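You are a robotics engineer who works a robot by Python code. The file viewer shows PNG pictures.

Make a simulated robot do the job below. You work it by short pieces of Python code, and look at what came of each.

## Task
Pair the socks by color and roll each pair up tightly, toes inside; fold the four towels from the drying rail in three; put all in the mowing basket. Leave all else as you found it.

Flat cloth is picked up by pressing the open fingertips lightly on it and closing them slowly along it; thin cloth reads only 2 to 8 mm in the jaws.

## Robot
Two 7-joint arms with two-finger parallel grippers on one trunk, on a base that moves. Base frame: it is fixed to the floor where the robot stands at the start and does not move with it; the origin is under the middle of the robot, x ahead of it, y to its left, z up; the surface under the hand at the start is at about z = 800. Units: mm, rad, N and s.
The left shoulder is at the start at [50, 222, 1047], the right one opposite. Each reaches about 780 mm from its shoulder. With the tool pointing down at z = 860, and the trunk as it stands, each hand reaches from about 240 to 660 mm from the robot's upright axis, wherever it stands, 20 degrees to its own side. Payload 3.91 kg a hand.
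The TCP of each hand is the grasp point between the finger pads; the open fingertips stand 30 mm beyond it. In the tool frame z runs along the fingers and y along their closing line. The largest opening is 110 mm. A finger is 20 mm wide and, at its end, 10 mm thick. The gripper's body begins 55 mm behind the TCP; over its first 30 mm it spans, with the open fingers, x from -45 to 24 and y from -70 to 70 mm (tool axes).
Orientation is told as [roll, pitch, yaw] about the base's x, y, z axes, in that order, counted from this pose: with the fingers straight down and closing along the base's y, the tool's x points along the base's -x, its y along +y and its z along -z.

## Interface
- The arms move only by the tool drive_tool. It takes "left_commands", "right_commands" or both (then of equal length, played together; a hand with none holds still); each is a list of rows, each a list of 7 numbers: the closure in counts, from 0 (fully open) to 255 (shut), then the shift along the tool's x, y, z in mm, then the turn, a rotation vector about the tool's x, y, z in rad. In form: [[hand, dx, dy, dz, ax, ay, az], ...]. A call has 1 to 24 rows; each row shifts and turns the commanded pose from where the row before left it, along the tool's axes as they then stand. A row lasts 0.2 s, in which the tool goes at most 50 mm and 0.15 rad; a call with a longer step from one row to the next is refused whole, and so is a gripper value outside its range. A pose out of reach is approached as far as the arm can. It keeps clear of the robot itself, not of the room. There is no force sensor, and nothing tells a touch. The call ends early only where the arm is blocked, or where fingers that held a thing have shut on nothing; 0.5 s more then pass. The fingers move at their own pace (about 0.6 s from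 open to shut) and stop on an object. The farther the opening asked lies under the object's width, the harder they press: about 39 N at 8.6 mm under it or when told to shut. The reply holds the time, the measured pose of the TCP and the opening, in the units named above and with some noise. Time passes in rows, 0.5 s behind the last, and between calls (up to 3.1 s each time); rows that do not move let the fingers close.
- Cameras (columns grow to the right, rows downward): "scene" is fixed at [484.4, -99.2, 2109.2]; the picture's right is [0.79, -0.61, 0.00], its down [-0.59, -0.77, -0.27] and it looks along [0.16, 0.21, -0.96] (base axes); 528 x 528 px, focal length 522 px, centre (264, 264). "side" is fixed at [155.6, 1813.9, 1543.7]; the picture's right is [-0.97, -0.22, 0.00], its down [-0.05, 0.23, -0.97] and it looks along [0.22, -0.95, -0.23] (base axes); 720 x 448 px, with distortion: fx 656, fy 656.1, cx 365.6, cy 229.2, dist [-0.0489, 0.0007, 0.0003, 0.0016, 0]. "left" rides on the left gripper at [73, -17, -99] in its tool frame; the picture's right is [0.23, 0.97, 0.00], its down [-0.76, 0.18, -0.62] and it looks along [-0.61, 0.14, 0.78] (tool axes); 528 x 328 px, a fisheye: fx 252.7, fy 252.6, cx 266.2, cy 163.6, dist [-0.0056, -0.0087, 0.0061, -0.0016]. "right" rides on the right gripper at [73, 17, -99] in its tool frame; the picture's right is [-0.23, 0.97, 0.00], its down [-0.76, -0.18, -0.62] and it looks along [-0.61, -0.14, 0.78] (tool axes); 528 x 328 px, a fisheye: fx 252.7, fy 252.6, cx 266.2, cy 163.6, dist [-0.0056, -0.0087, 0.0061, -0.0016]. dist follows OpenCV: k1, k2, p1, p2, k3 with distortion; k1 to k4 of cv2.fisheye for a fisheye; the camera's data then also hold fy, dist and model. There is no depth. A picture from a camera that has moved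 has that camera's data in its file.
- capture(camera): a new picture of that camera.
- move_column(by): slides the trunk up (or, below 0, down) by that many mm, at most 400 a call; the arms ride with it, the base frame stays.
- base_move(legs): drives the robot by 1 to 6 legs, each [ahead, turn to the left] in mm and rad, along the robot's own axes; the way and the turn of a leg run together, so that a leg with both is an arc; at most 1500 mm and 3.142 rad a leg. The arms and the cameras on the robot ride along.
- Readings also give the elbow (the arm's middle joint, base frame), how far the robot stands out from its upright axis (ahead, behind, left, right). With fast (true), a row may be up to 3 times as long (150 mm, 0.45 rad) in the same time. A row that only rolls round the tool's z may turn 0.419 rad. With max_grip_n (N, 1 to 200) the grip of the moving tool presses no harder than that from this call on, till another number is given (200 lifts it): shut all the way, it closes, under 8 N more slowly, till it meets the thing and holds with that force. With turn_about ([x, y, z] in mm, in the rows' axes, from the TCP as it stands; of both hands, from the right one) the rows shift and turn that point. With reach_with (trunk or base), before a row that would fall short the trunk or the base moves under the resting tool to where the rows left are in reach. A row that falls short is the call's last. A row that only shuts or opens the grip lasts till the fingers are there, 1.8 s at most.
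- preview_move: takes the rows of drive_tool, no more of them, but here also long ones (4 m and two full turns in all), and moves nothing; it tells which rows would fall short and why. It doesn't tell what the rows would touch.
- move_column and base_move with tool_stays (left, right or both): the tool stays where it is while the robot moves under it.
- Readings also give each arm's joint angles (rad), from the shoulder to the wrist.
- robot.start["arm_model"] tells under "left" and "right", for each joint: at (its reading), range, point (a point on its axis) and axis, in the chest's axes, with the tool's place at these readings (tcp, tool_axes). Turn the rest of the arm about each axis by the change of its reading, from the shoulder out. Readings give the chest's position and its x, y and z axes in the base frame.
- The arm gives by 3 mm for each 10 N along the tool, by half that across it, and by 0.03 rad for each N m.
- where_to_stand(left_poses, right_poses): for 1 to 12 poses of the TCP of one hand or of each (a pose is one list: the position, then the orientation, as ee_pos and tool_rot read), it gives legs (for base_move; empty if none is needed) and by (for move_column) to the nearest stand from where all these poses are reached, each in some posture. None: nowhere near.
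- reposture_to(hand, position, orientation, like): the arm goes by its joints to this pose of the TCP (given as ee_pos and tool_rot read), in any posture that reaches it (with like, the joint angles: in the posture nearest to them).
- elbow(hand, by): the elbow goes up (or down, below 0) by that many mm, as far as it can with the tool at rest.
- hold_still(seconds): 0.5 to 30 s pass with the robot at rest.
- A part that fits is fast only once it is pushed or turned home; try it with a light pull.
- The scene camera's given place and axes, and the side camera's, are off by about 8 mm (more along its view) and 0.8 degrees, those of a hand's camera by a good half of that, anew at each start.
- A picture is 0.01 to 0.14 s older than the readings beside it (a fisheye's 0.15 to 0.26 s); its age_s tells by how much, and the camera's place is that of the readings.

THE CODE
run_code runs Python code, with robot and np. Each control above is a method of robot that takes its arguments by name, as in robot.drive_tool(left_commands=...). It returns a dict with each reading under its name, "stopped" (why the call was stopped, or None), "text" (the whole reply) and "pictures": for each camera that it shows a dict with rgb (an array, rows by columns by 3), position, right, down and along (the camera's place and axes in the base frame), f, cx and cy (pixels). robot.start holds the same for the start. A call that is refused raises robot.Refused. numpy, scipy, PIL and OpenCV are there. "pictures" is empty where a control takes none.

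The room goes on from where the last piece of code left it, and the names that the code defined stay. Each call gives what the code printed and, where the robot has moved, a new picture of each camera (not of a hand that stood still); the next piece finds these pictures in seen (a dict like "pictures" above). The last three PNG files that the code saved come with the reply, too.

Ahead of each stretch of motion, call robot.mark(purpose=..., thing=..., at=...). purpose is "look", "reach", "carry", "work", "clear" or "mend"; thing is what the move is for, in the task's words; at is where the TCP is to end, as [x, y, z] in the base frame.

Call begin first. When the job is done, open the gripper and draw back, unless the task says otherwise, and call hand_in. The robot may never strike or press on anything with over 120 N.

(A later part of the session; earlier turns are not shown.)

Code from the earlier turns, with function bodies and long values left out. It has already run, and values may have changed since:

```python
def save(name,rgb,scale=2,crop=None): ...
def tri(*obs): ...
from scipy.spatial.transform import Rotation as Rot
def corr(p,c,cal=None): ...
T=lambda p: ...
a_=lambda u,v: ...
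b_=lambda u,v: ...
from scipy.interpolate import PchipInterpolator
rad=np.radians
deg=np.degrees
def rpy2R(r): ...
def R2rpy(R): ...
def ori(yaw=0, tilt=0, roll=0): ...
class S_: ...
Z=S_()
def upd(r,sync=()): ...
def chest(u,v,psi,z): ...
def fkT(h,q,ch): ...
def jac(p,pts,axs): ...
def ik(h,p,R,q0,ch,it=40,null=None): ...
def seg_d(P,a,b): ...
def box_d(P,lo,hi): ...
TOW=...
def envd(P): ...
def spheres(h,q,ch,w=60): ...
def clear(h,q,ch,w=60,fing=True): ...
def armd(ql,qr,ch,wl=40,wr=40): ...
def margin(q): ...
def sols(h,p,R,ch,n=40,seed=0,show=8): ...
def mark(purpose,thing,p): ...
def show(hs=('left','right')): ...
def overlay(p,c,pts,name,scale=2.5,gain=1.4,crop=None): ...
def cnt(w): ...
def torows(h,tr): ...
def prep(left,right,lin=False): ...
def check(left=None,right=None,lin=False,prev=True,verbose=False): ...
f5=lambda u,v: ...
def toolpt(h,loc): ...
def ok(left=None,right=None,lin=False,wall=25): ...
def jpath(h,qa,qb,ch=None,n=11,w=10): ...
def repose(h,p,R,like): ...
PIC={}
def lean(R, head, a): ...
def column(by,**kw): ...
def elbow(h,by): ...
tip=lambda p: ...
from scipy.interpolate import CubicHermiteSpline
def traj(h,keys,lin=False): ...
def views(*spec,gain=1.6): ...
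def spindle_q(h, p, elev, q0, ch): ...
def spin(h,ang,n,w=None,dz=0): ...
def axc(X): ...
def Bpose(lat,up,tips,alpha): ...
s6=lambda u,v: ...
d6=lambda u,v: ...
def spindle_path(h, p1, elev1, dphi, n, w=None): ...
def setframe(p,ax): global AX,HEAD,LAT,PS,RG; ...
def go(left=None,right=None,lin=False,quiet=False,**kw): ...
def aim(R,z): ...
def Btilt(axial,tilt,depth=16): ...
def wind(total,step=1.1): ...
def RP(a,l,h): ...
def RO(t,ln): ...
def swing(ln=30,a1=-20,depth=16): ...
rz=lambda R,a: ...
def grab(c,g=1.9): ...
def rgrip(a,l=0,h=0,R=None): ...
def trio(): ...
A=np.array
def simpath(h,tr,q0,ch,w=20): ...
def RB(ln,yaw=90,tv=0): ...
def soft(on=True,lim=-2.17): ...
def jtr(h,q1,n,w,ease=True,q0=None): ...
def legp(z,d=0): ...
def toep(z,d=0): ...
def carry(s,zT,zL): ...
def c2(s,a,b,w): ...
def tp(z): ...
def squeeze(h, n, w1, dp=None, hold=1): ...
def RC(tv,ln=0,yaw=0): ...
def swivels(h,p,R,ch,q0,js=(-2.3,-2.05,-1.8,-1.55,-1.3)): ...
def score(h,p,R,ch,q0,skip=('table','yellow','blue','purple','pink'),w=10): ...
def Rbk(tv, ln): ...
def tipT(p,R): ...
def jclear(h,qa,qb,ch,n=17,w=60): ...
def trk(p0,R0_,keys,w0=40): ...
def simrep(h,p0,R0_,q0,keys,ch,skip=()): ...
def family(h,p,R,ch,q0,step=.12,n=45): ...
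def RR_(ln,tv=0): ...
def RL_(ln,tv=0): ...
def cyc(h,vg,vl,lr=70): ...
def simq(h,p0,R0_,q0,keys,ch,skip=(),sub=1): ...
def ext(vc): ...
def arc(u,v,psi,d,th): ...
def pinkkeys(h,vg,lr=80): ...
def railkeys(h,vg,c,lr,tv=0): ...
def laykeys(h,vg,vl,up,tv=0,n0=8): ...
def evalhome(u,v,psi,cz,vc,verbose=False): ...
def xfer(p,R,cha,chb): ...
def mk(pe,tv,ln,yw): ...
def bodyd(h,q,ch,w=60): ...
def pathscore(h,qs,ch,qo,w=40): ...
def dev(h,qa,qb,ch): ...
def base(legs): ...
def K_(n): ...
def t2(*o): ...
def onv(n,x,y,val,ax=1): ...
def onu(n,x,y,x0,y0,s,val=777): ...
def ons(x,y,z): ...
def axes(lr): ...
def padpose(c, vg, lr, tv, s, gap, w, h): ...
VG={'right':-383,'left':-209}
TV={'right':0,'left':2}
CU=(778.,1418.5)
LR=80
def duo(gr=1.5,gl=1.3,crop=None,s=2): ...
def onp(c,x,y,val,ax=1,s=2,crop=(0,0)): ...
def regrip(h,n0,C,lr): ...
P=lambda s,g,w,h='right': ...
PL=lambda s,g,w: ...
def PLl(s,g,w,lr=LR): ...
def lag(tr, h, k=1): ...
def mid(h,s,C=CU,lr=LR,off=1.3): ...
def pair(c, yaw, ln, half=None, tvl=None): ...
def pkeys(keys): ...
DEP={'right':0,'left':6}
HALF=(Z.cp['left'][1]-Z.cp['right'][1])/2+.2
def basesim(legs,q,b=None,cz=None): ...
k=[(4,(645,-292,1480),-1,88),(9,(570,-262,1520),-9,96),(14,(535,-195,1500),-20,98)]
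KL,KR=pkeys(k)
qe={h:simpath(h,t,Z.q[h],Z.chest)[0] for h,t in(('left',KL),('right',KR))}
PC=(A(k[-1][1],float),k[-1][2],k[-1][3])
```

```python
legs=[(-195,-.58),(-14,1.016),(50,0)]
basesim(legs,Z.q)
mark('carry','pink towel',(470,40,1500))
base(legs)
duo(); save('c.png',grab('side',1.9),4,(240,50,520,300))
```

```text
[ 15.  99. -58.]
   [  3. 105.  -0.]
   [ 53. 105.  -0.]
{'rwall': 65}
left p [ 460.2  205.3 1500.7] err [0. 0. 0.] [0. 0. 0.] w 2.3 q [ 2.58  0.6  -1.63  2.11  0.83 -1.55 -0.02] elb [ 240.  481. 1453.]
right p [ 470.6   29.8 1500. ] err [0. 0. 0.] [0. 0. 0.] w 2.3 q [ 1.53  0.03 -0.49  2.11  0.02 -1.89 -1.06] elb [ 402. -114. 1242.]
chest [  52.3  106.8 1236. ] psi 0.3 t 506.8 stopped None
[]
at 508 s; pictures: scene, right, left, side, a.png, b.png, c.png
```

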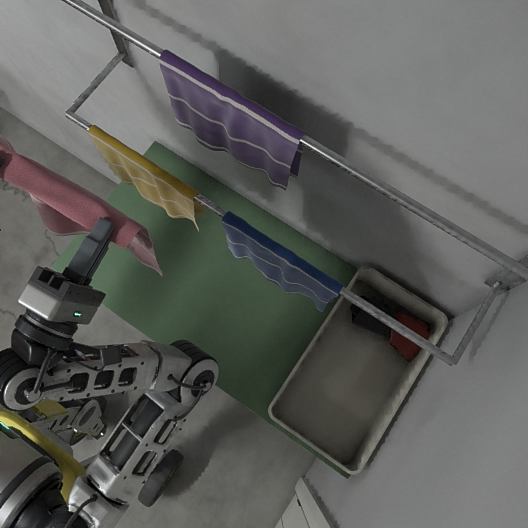

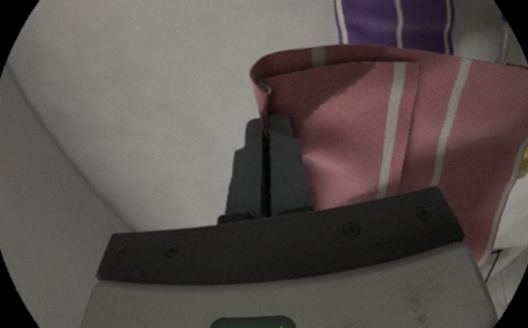

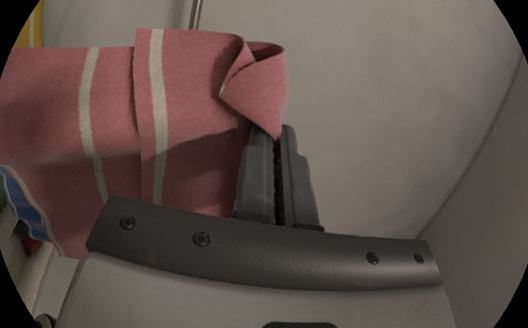

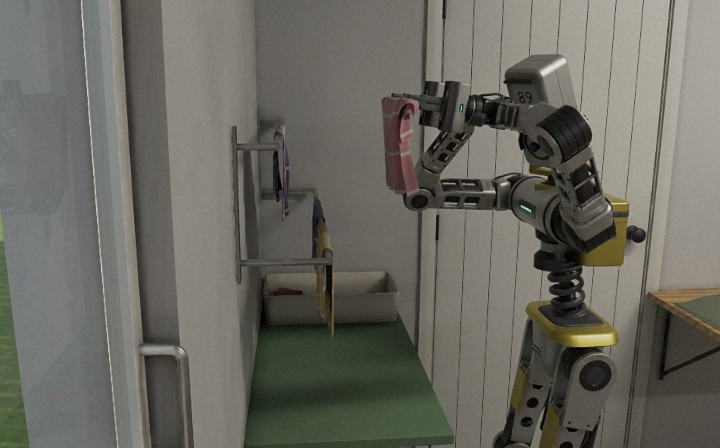

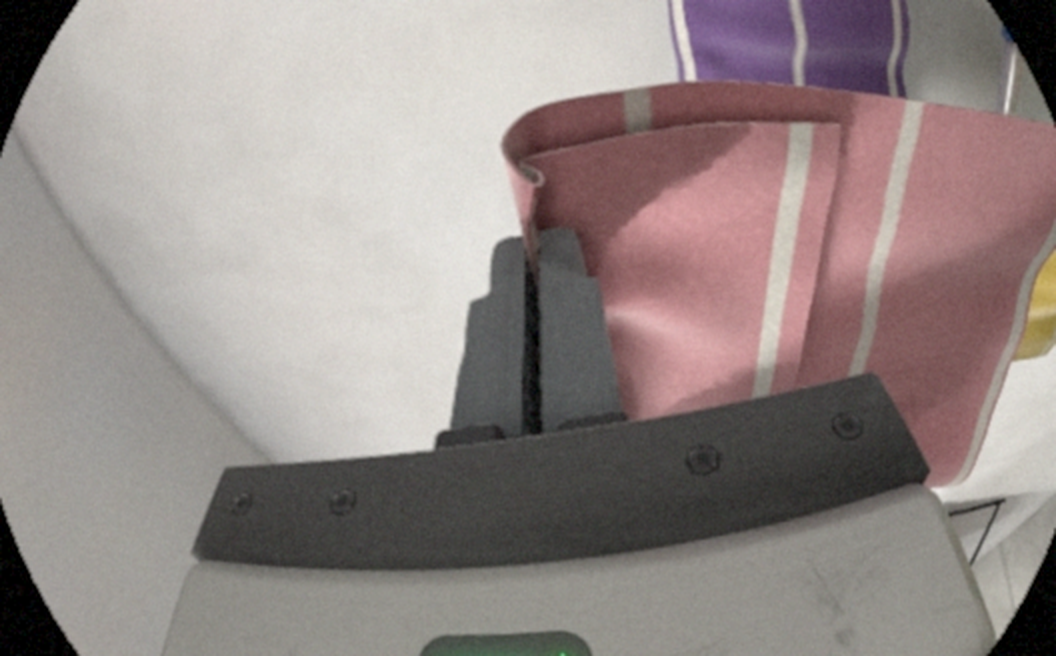

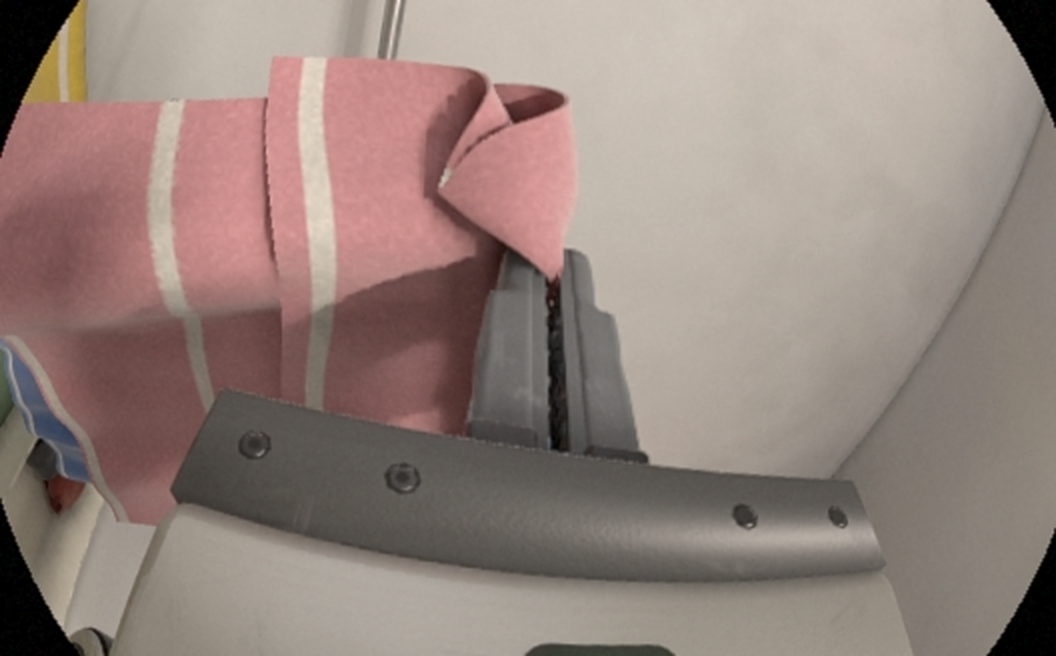

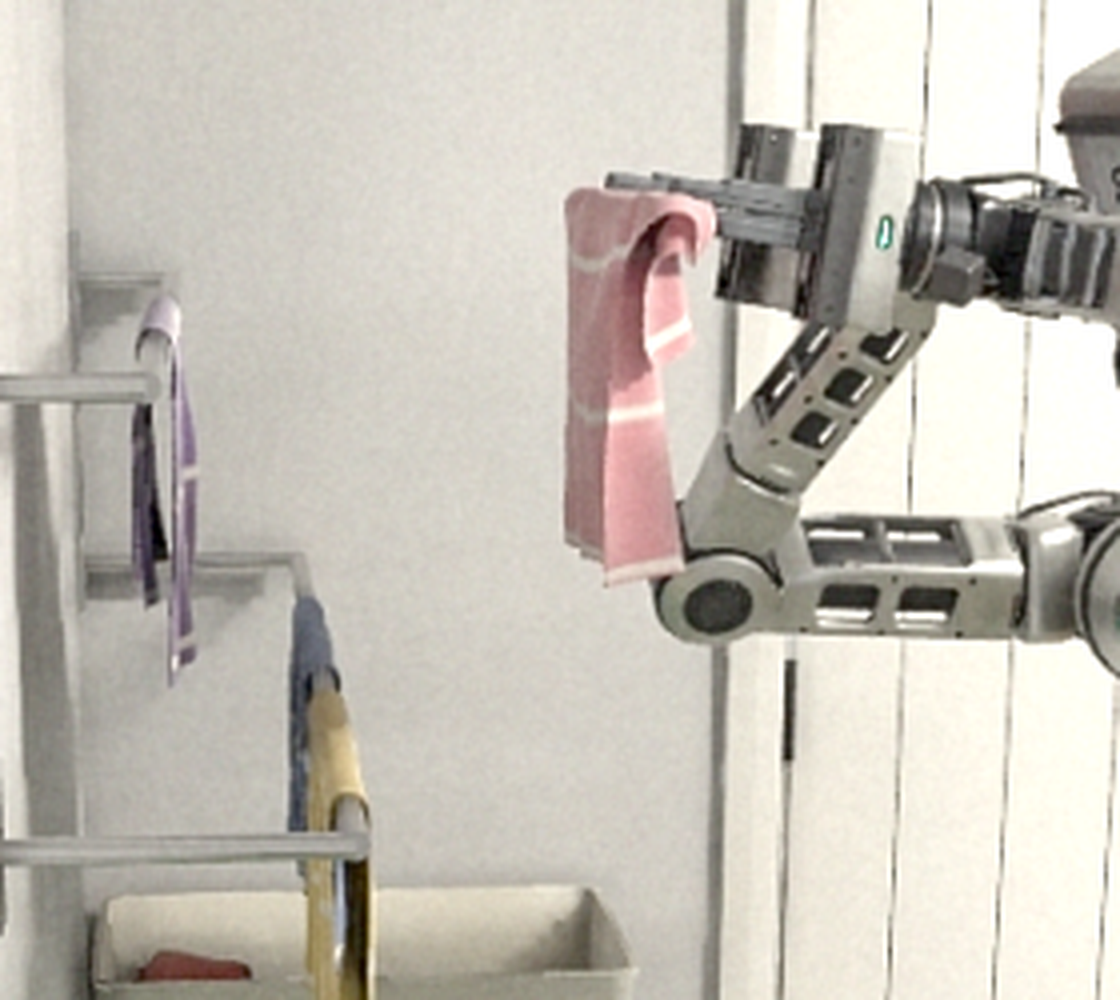

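```python
def syncpair(ln):
    global PC
    pr=Z.cp['right']-Z.cR['right'][:,2]*DEP['right']; pl=Z.cp['left']-Z.cR['left'][:,2]*DEP['left']; d=pl-pr
    PC=((pl+pr)/2,deg(np.arctan2(-d[0],d[1])),ln); print(PC,np.linalg.norm(d)/2,{h:((pair(*PC)[h][0]-Z.cp[h]).round(1),round(Rot.from_matrix(pair(*PC)[h][1]@Z.cR[h].T).magnitude(),3)) for h in VG})
syncpair(98)
for ln in(45,35,28):
    k=[(6,(490,70,1340),2,82),(12,(490,20,1170),0,(ln+70)/2-2),(17,(475,0,1075),0,ln)]
    KL,KR=pkeys(k); print(ln); check(KL,KR)
```

```text
(array([ 462.41670292,  117.37107333, 1499.92780055]), np.float64(5.336654448385952), 98) 87.9340882493388 {'right': (array([-0. ,  0.2, -0.1]), 0.004), 'left': (array([ 0. , -0.2,  0.1]), 0.002)}
45
left n 17 step 32 mm 0.089 rad ikerr 0.0 marg 0.29 q [ 1.84  0.16 -1.91  2.04  0.91 -1.44  0.43] elb [ 389.  360. 1308.] {}
right n 17 step 32 mm 0.089 rad ikerr 0.0 marg 0.03 q [ 0.57  0.75 -0.58  2.44  0.46 -1.76 -0.65] elb [ 239. -310. 1056.] {}
arm-arm 86
every row is in reach
35
left n 17 step 32 mm 0.104 rad ikerr 0.0 marg 0.29 q [ 1.83  0.2  -1.84  1.97  1.11 -1.37  0.29] elb [ 388.  370. 1307.] {}
right n 17 step 32 mm 0.104 rad ikerr 0.0 marg 0.03 q [ 0.74  0.78 -0.65  2.35  0.71 -1.84 -0.59] elb [ 265. -315. 1084.] {}
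arm-arm 86
every row is in reach
28
left n 17 step 32 mm 0.117 rad ikerr 0.0 marg 0.29 q [ 1.82  0.21 -1.81  1.91  1.24 -1.35  0.18] elb [ 388.  375. 1305.] {}
right n 17 step 32 mm 0.117 rad ikerr 0.0 marg 0.04 q [ 0.81  0.76 -0.67  2.27  0.85 -1.9  -0.58] elb [ 278. -310. 1094.] {}
arm-arm 86
every row is in reach
at 511 s; pictures: scene, side
```

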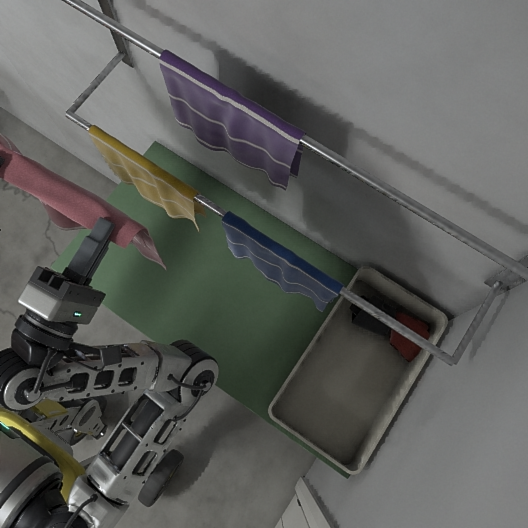

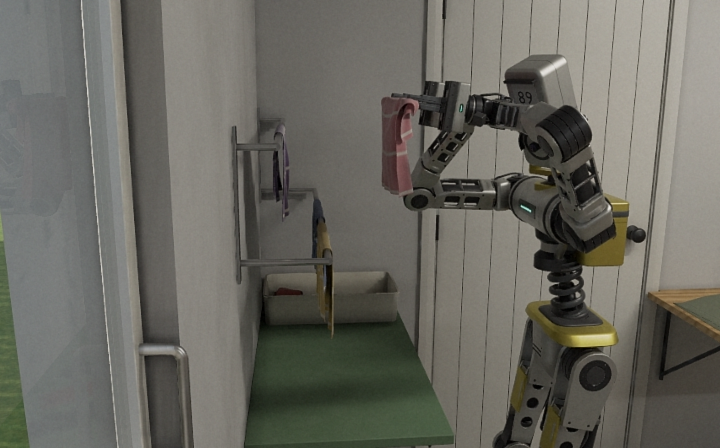

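```python
k=[(6,(540,85,1350),2,88),(12,(540,35,1180),0,62),(17,(485,12,1078),0,32)]
KL,KR=pkeys(k); check(KL,KR)
mark('carry','pink towel',KR[-1][0])
go(KL,KR); PC=(A(k[-1][1],float),k[-1][2],k[-1][3])
duo(); save('c.png',grab('side',1.9),5,(290,180,500,400))
```

```text
left n 17 step 33 mm 0.121 rad ikerr 0.0 marg 0.38 q [ 1.82  0.25 -1.82  1.94  1.16 -1.35  0.19] elb [ 386.  386. 1304.] {}
right n 17 step 32 mm 0.121 rad ikerr 0.0 marg 0.05 q [ 0.74  0.64 -0.59  2.27  0.68 -1.95 -0.67] elb [ 282. -283. 1066.] {}
arm-arm 86
every row is in reach
left p [ 488.7   99.5 1072.8] err [ 0.5  0.  -0.1] [-0.001  0.001  0.005] w 2.3 q [ 1.82  0.25 -1.82  1.94  1.16 -1.35  0.2 ] elb [ 386.  386. 1305.]
right p [ 485.5  -75.3 1077.5] err [ 0.5  0.4 -0.5] [0.002 0.004 0.002] w 2.3 q [ 0.68  0.56 -0.51  2.27  0.61 -2.01 -0.75] elb [ 280. -263. 1047.]
chest [  53.   106.8 1236.3] psi 0.3 t 514.5 stopped None
at 516 s; pictures: scene, right, left, side, a.png, b.png, c.png
```

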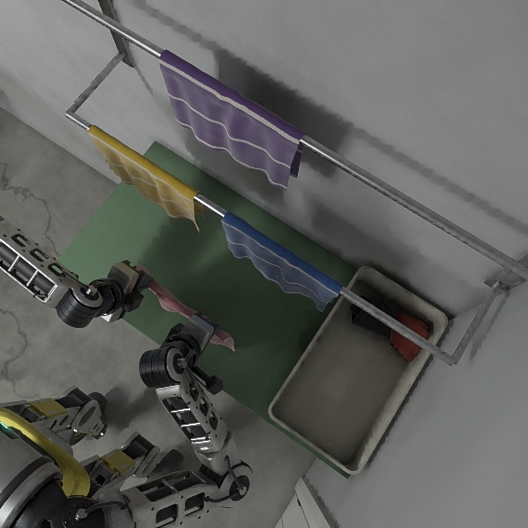

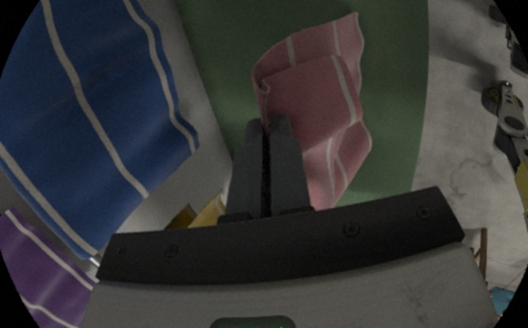

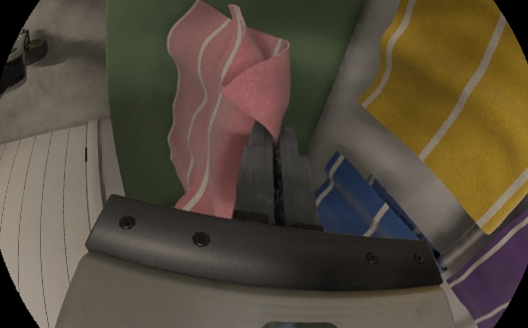

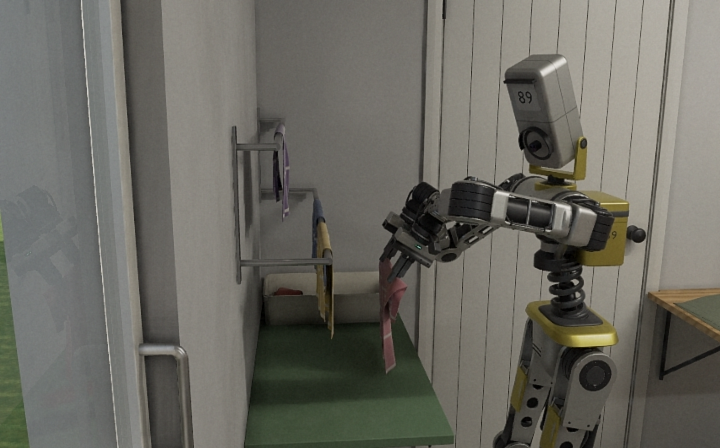

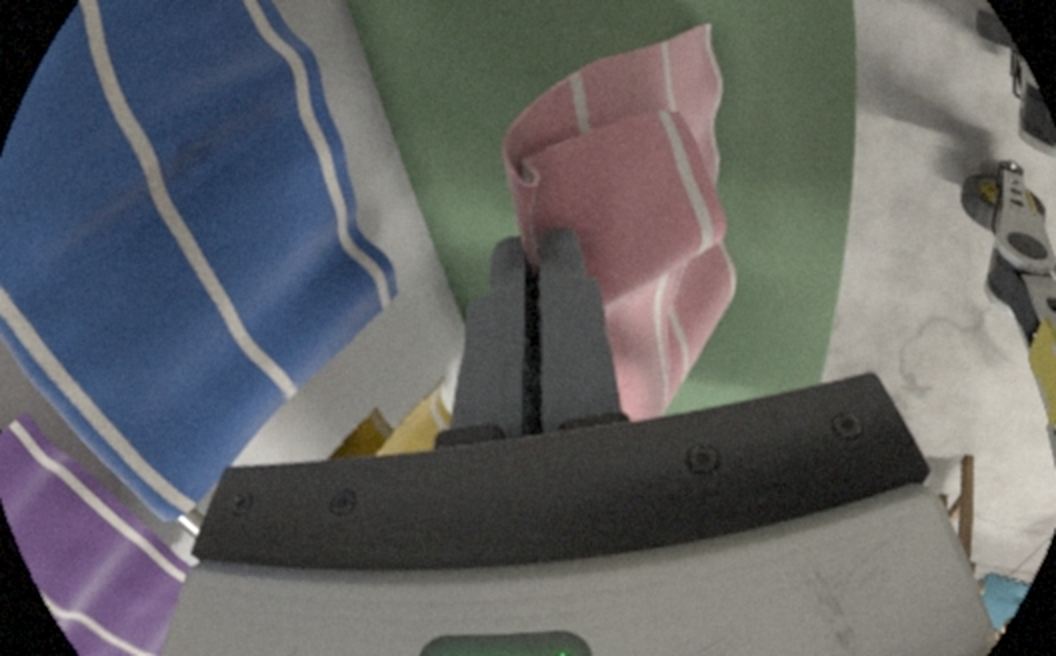

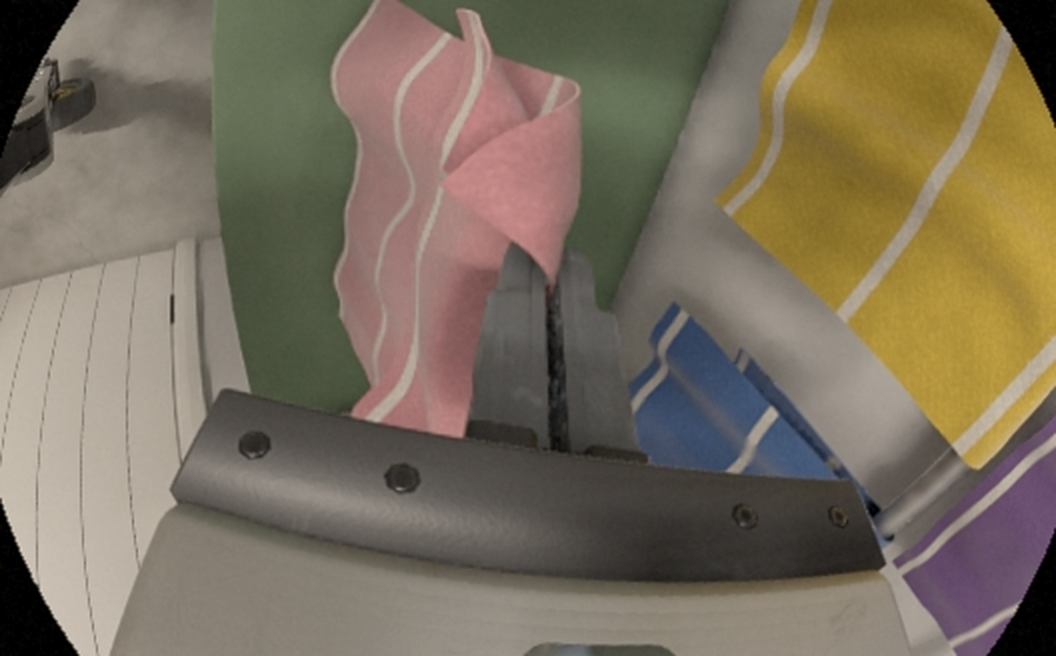

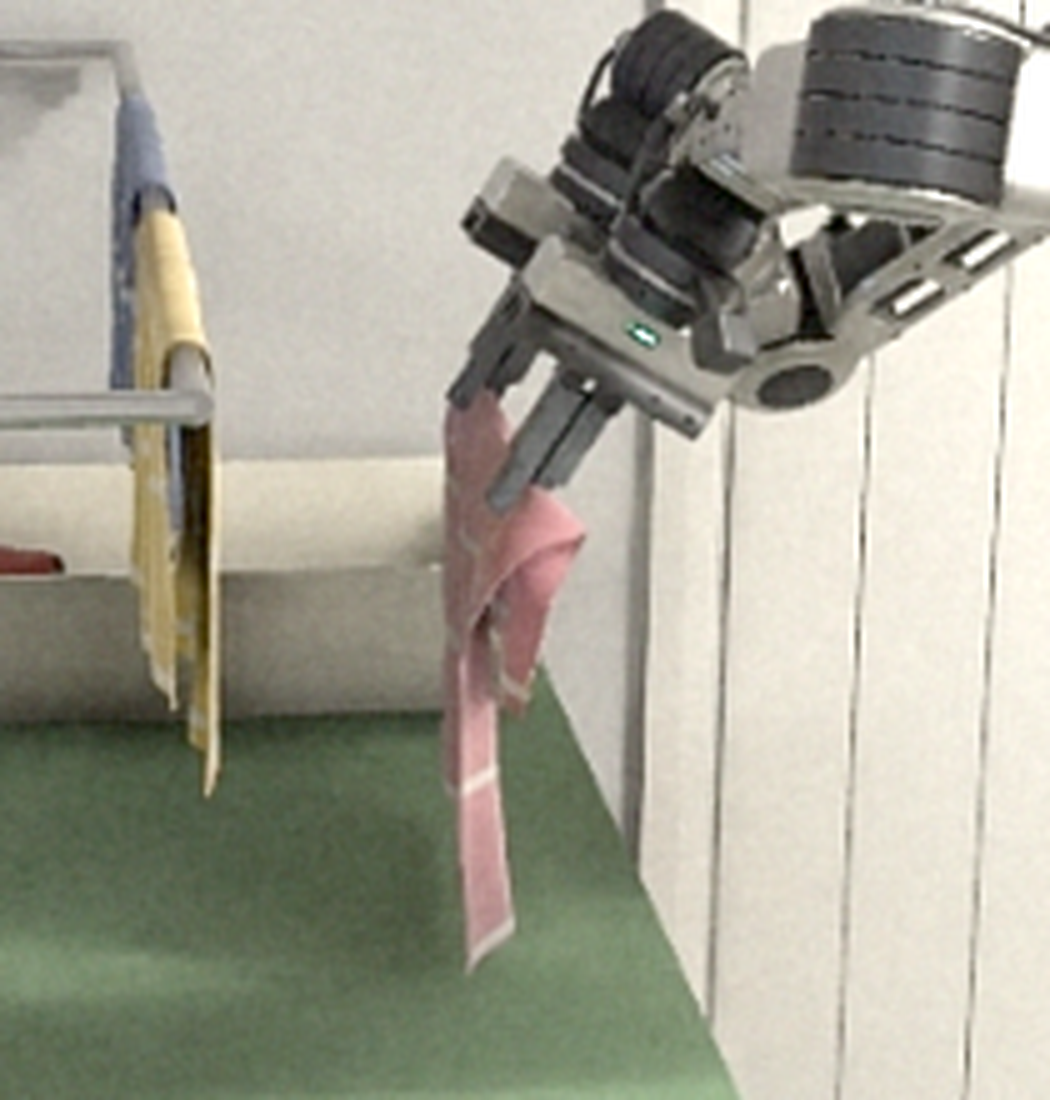

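```python
grab('scene')
def tt(*o):
    ob=[]
    for c,x,y,s,cr in o: ob.append((corr(PIC[c],c),(cr[0]+(x+.5)/s-.5,cr[1]+(y+.5)/s-.5)))
    X,e=tri(*ob); return T(X).round(1),e
O=(0,0); SC=(290,180)
print('long R corner',tt(('right',710,25,2,O),('scene',234,351,1,O)))
print('short L corner',tt(('left',458,10,2,O),('side',520,712,5,SC)))
print('stripe4 L',tt(('left',449,37,2,O),('side',463,790,5,SC)))
print('long L corner',tt(('left',385,-3,2,O),('side',468,975,5,SC)))
print('ear',tt(('left',440,186,2,O),('side',585,537,5,SC)))
for v in(-115,-125): print('R short',onp('right',678,112,v),'s4',onp('right',665,43,v),'s3',onp('right',575,75,v),'apex',onp('right',535,180,v))
print({h:(Z.p[h]+30*Z.R[h][:,2]).round() for h in VG})
save('a.png',grab('scene',1.8),7,(110,240,260,380))
```

```text
long R corner (array([ 498. , -111.2,  827.3]), [0.6, 0.6])
short L corner (array([502.5, 161.1, 963.3]), [0.4, 0.4])
stripe4 L (array([525.4, 140.7, 913.8]), [2.4, 2.4])
long L corner (array([520.7, 148.8, 816.9]), [4.0, 4.0])
ear (array([ 467.8,  127.2, 1042.5]), [1.4, 1.4])
R short [ 456.3 -115.  1035.6] s4 [ 497.3 -115.   920.7] s3 [ 511.9 -115.   985.2] apex [ 471.5 -115.  1079.3]
R short [ 445.1 -125.  1068.2] s4 [ 474.8 -125.   985.2] s3 [ 485.3 -125.  1031.8] apex [ 456.1 -125.  1099.8]
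{'right': array([ 501.,  -75., 1052.]), 'left': array([ 505.,   99., 1047.])}
at 518 s; pictures: a.png
```

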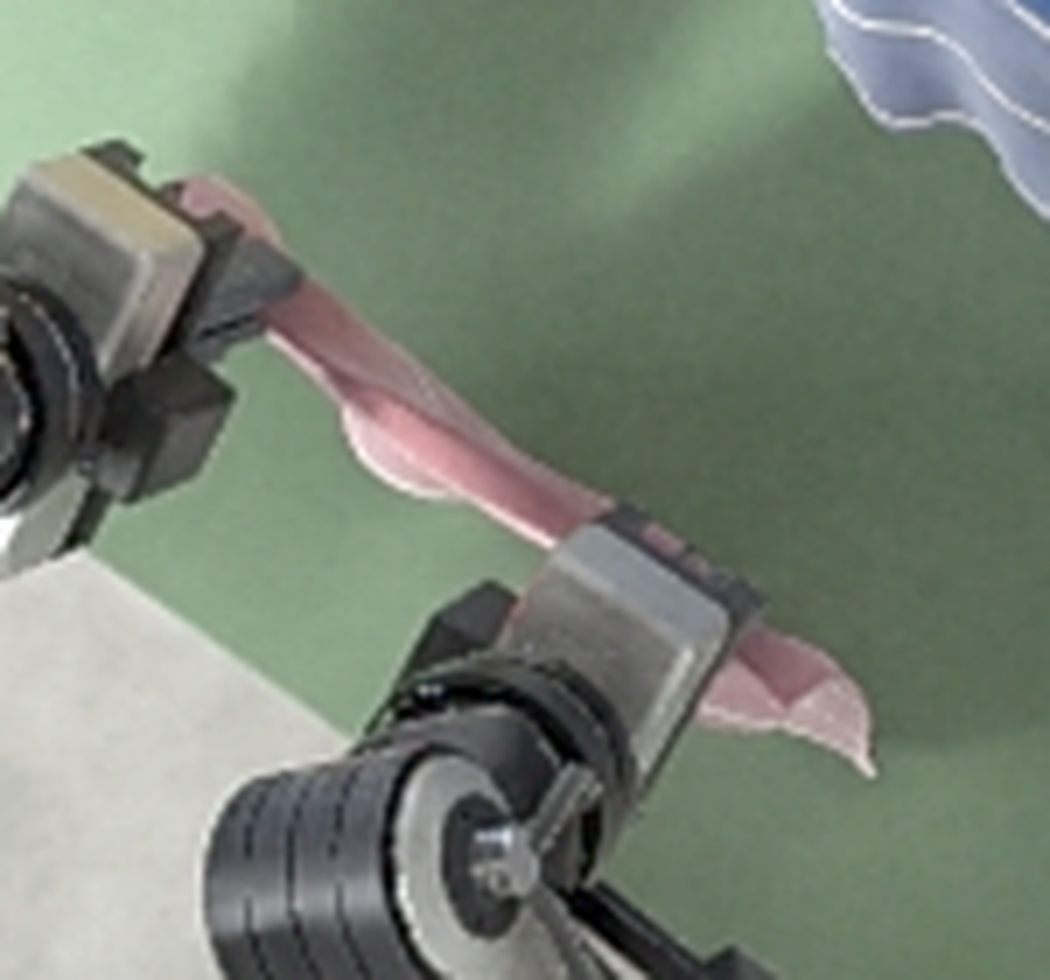

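```python
def Fk(row,u,z,ln,v=12,yaw=0): return (row,A([u,v,z],float)-30*axes(ln)[0],yaw,ln)
DEP['left']=2
k=[Fk(2,504,1031,33),Fk(4,530,1010,36),Fk(9,606,942,42),Fk(11,628,918,44)]
KL,KR=pkeys(k); check(KL,KR)
mark('work','pink towel',KR[-1][0])
go(KL,KR); PC=k[-1][1:]
duo(); save('c.png',grab('side',1.9),6,(290,250,470,410))
```

```text
left n 11 step 22 mm 0.029 rad ikerr 0.0 marg 0.50 q [ 1.52  0.12 -2.06  1.45  0.69 -1.03  0.22] elb [ 399.  348. 1212.] {}
right n 11 step 22 mm 0.029 rad ikerr 0.0 marg 0.03 q [ 0.53  0.51 -0.67  1.75  0.23 -1.25 -0.85] elb [ 253. -249. 1015.] {}
arm-arm 86
every row is in reach
left p [609.   99.6 937.6] err [ 0.5 -0.  -0.5] [ 0.001  0.    -0.005] w 2.3 q [ 1.52  0.12 -2.06  1.44  0.69 -1.03  0.21] elb [ 399.  348. 1211.]
right p [608.5 -74.8 938.7] err [ 1.3  0.9 -0.9] [0.005 0.002 0.004] w 2.3 q [ 0.56  0.54 -0.73  1.74  0.26 -1.23 -0.8 ] elb [ 257. -256. 1023.]
chest [  52.9  106.7 1236.6] psi 0.3 t 520.4 stopped None
at 522 s; pictures: scene, right, left, side, a.png, b.png, c.png
```

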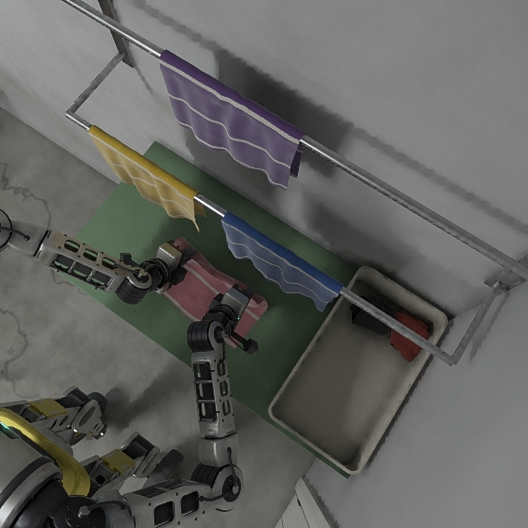

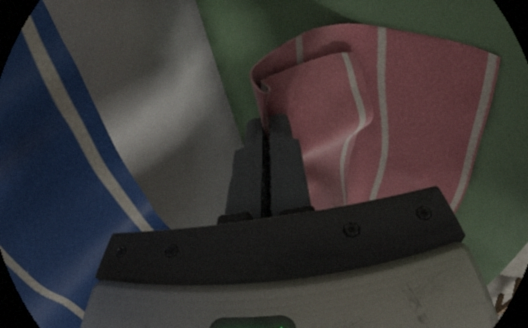

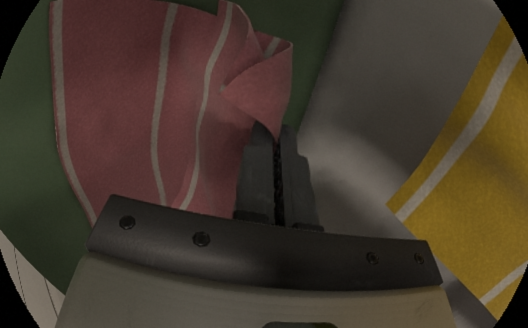

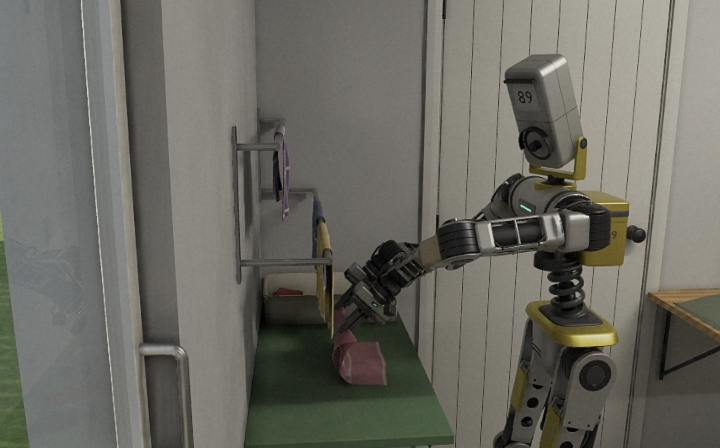

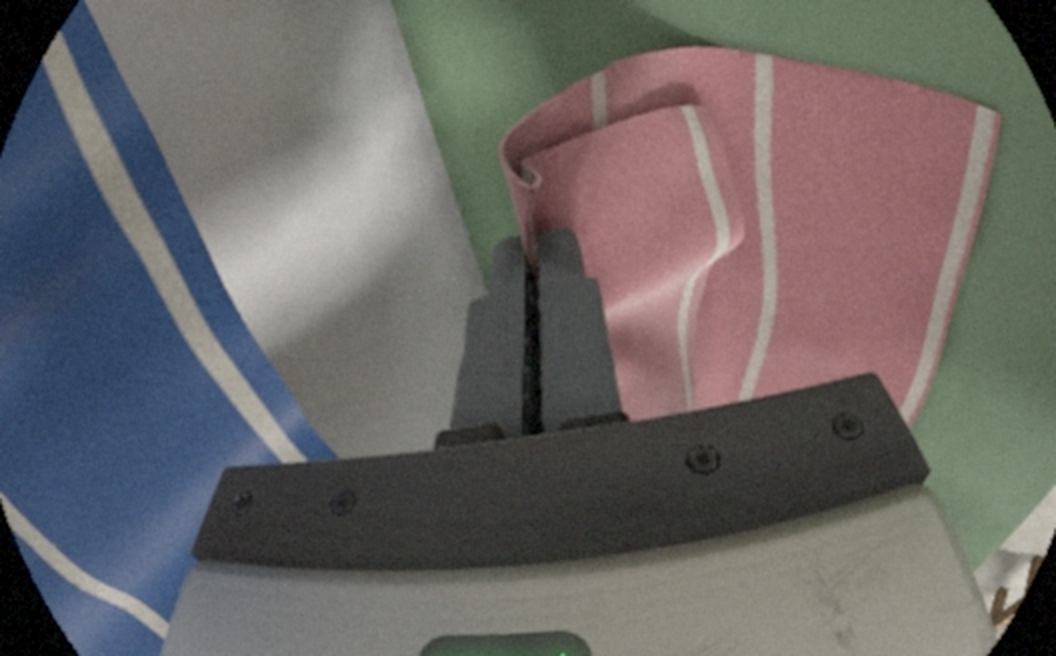

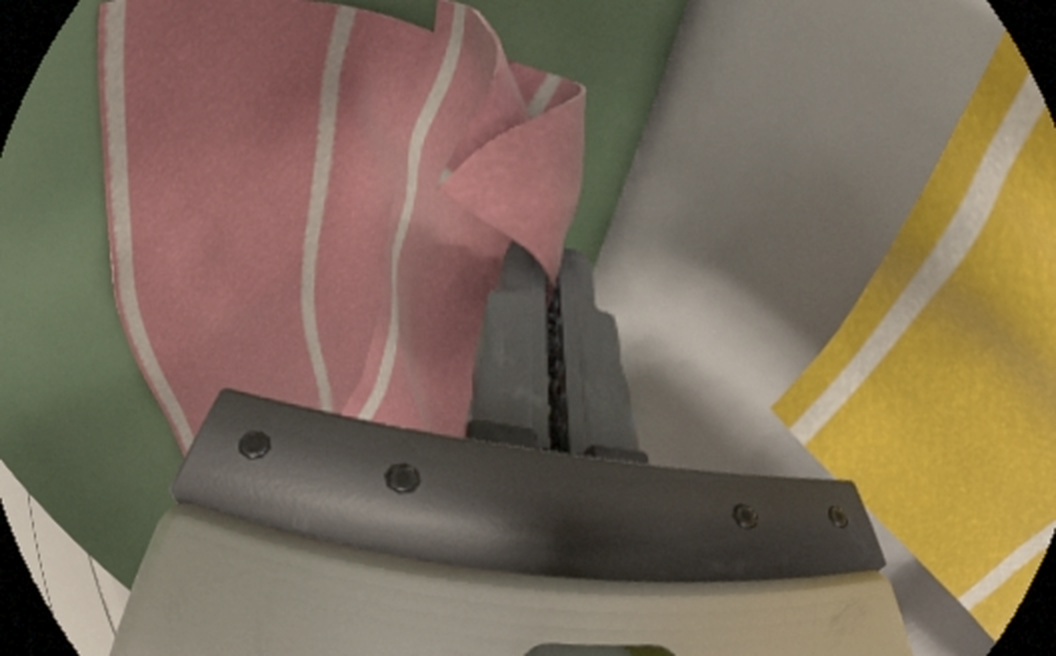

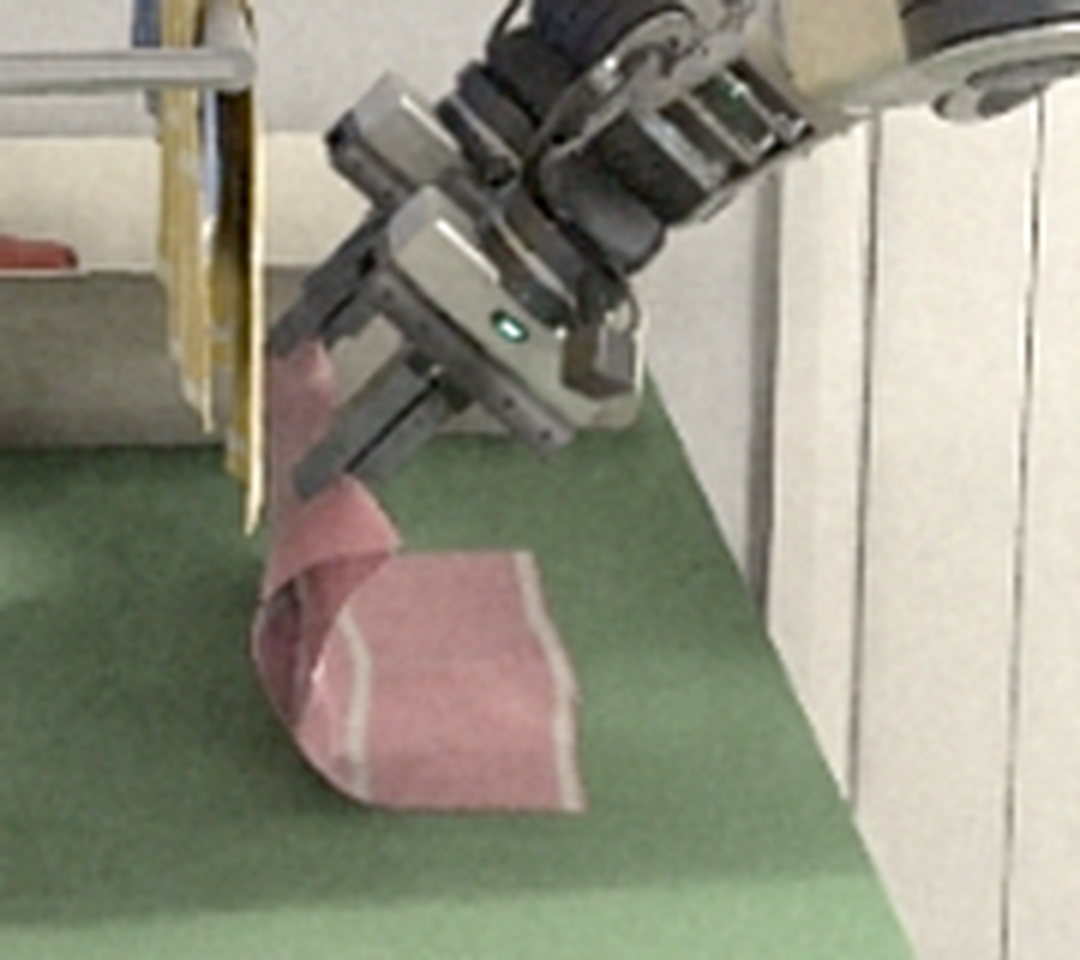

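```python
grab('scene')
print('C edge',[onp('right',x,y,802,2) for x,y in((1000,115),(965,280),(912,420))],[onp('left',x,y,802,2) for x,y in((100,5),(108,200),(120,320),(180,450))])
print('s4',[onp('right',x,y,802,2) for x,y in((764,56),(768,290),(745,398))],[onp('left',x,y,802,2) for x,y in((346,8),(308,280),(328,410))])
print('side C',onp('side',586,810,802,2,6,(290,250)),onp('side',530,552,802,2,6,(290,250)))
print('A L corner',tt(('left',436,0,2,O),('side',305,715,6,(290,250))))
for z in(810,820,830,840): print(z,[onp('right',x,y,z,2) for x,y in((693,104),(742,235),(698,300),(700,400))],[onp('left',x,y,z,2) for x,y in((410,130),(378,320),(345,412))])
save('a.png',grab('scene',1.8),8,(140,225,285,355))
```

```text
C edge [array([ 503.9, -105.9,  802. ]), array([504.5, -36.3, 802. ]), array([505. ,  50.5, 802. ])] [array([519.4, 169. , 802. ]), array([514.8,  96.8, 802. ]), array([505.6,  41.8, 802. ]), array([507.8, -55.2, 802. ])]
s4 [array([ 598.4, -112.1,  802. ]), array([597.3,   2.1, 802. ]), array([605.6,  86.6, 802. ])] [array([614. , 157.2, 802. ]), array([600.8,  27.8, 802. ]), array([606.3, -77.5, 802. ])]
side C [517.2 171.5 802. ] [ 505.5 -104.3  802. ]
A L corner (array([631.2, 164.9, 844.1]), [3.2, 3.2])
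810 [array([629.5, -90.6, 810. ]), array([608.8, -30.5, 810. ]), array([634.4,  16.3, 810. ]), array([633.7,  96.3, 810. ])] [array([648., 102., 810.]), array([638.7,  -8.2, 810. ]), array([614.7, -76. , 810. ])]
820 [array([623.9, -93.8, 820. ]), array([604.3, -36.8, 820. ]), array([628.6,   7.5, 820. ]), array([627.9,  83.1, 820. ])] [array([641.4, 106.4, 820. ]), array([632.6,   2.1, 820. ]), array([609.9, -62. , 820. ])]
830 [array([618.3, -97. , 830. ]), array([599.8, -43.2, 830. ]), array([622.7,  -1.4, 830. ]), array([622.1,  70. , 830. ])] [array([634.8, 110.7, 830. ]), array([626.5,  12.4, 830. ]), array([605.1, -48. , 830. ])]
840 [array([ 612.7, -100.2,  840. ]), array([595.3, -49.6, 840. ]), array([616.9, -10.3, 840. ]), array([616.3,  56.9, 840. ])] [array([628.2, 115.1, 840. ]), array([620.4,  22.8, 840. ]), array([600.3, -34. , 840. ])]
at 526 s; pictures: a.png
```

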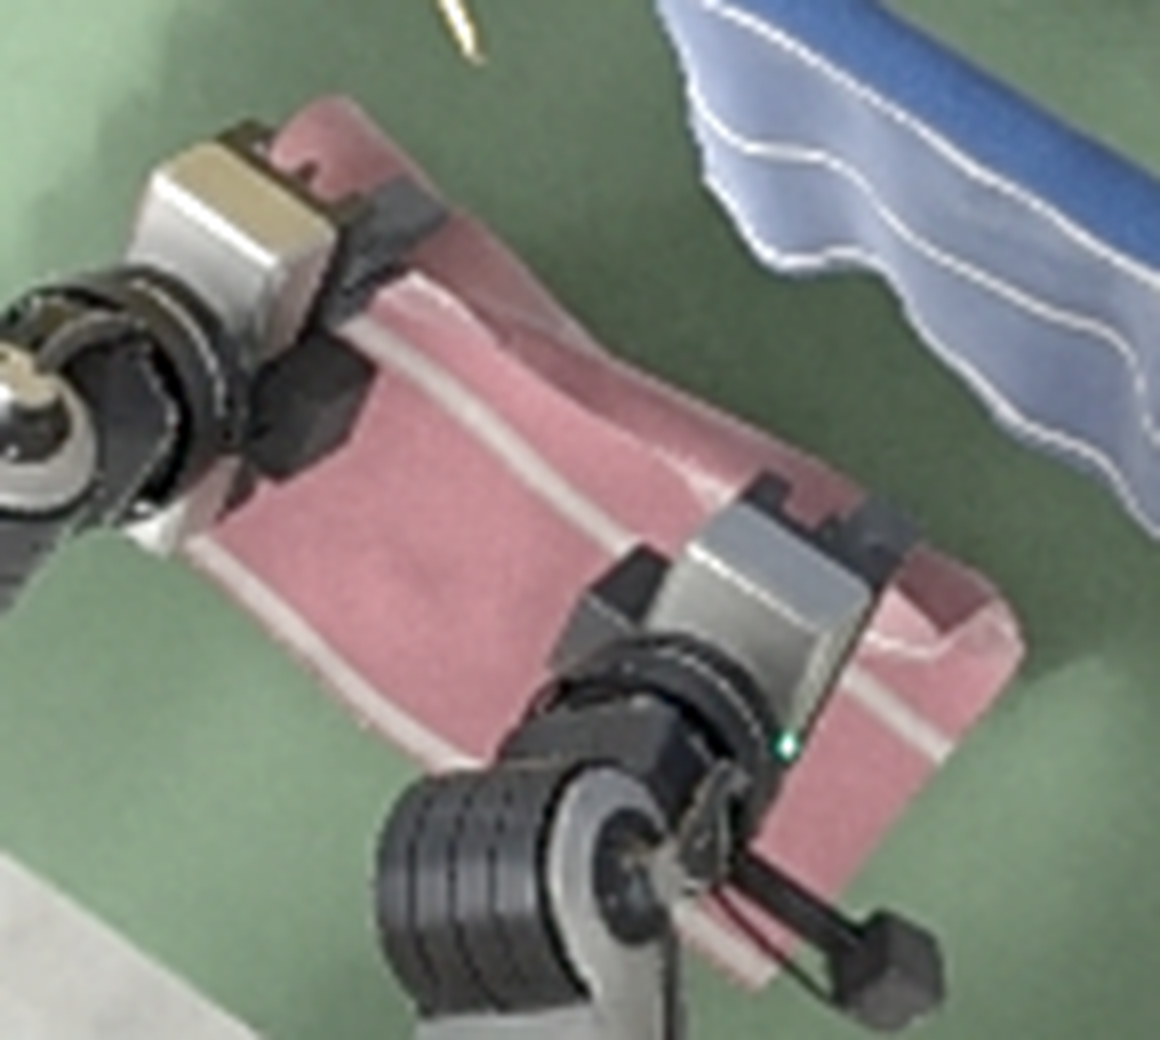

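```python
k=[Fk(3,626,897,45,14,-1.5),Fk(5,606,888,47,14,-2),Fk(9,562,848,50,14,-3)]
KL,KR=pkeys(k); check(KL,KR)
mark('work','pink towel',(512,-75,833))
go(KL,KR); PC=k[-1][1:]
duo(); save('c.png',grab('side',1.9),7,(310,290,460,410))
```

```text
left n 9 step 17 mm 0.019 rad ikerr 0.1 marg 0.39 q [ 1.34  0.12 -2.17  1.57  0.3  -1.15  0.49] elb [ 389.  349. 1158.] {}
right n 9 step 18 mm 0.019 rad ikerr 0.0 marg 0.65 q [ 0.25  0.58 -0.77  1.87 -0.13 -1.09 -0.54] elb [ 182. -267.  992.] {}
arm-arm 86
every row is in reach
left p [545.2 101.8 865.9] err [ 0.1  0.3 -0.1] [ 0.004  0.004 -0.001] w 2.3 q [ 1.34  0.12 -2.17  1.57  0.3  -1.15  0.48] elb [ 388.  349. 1158.]
right p [534.9 -72.3 866.6] err [ 0.5  1.3 -0.7] [ 0.002 -0.     0.004] w 2.3 q [ 0.25  0.58 -0.78  1.86 -0.13 -1.08 -0.54] elb [ 182. -266.  992.]
chest [  52.9  106.7 1236.9] psi 0.3 t 532.0 stopped None
at 532 s; pictures: scene, right, left, side, a.png, b.png, c.png
```

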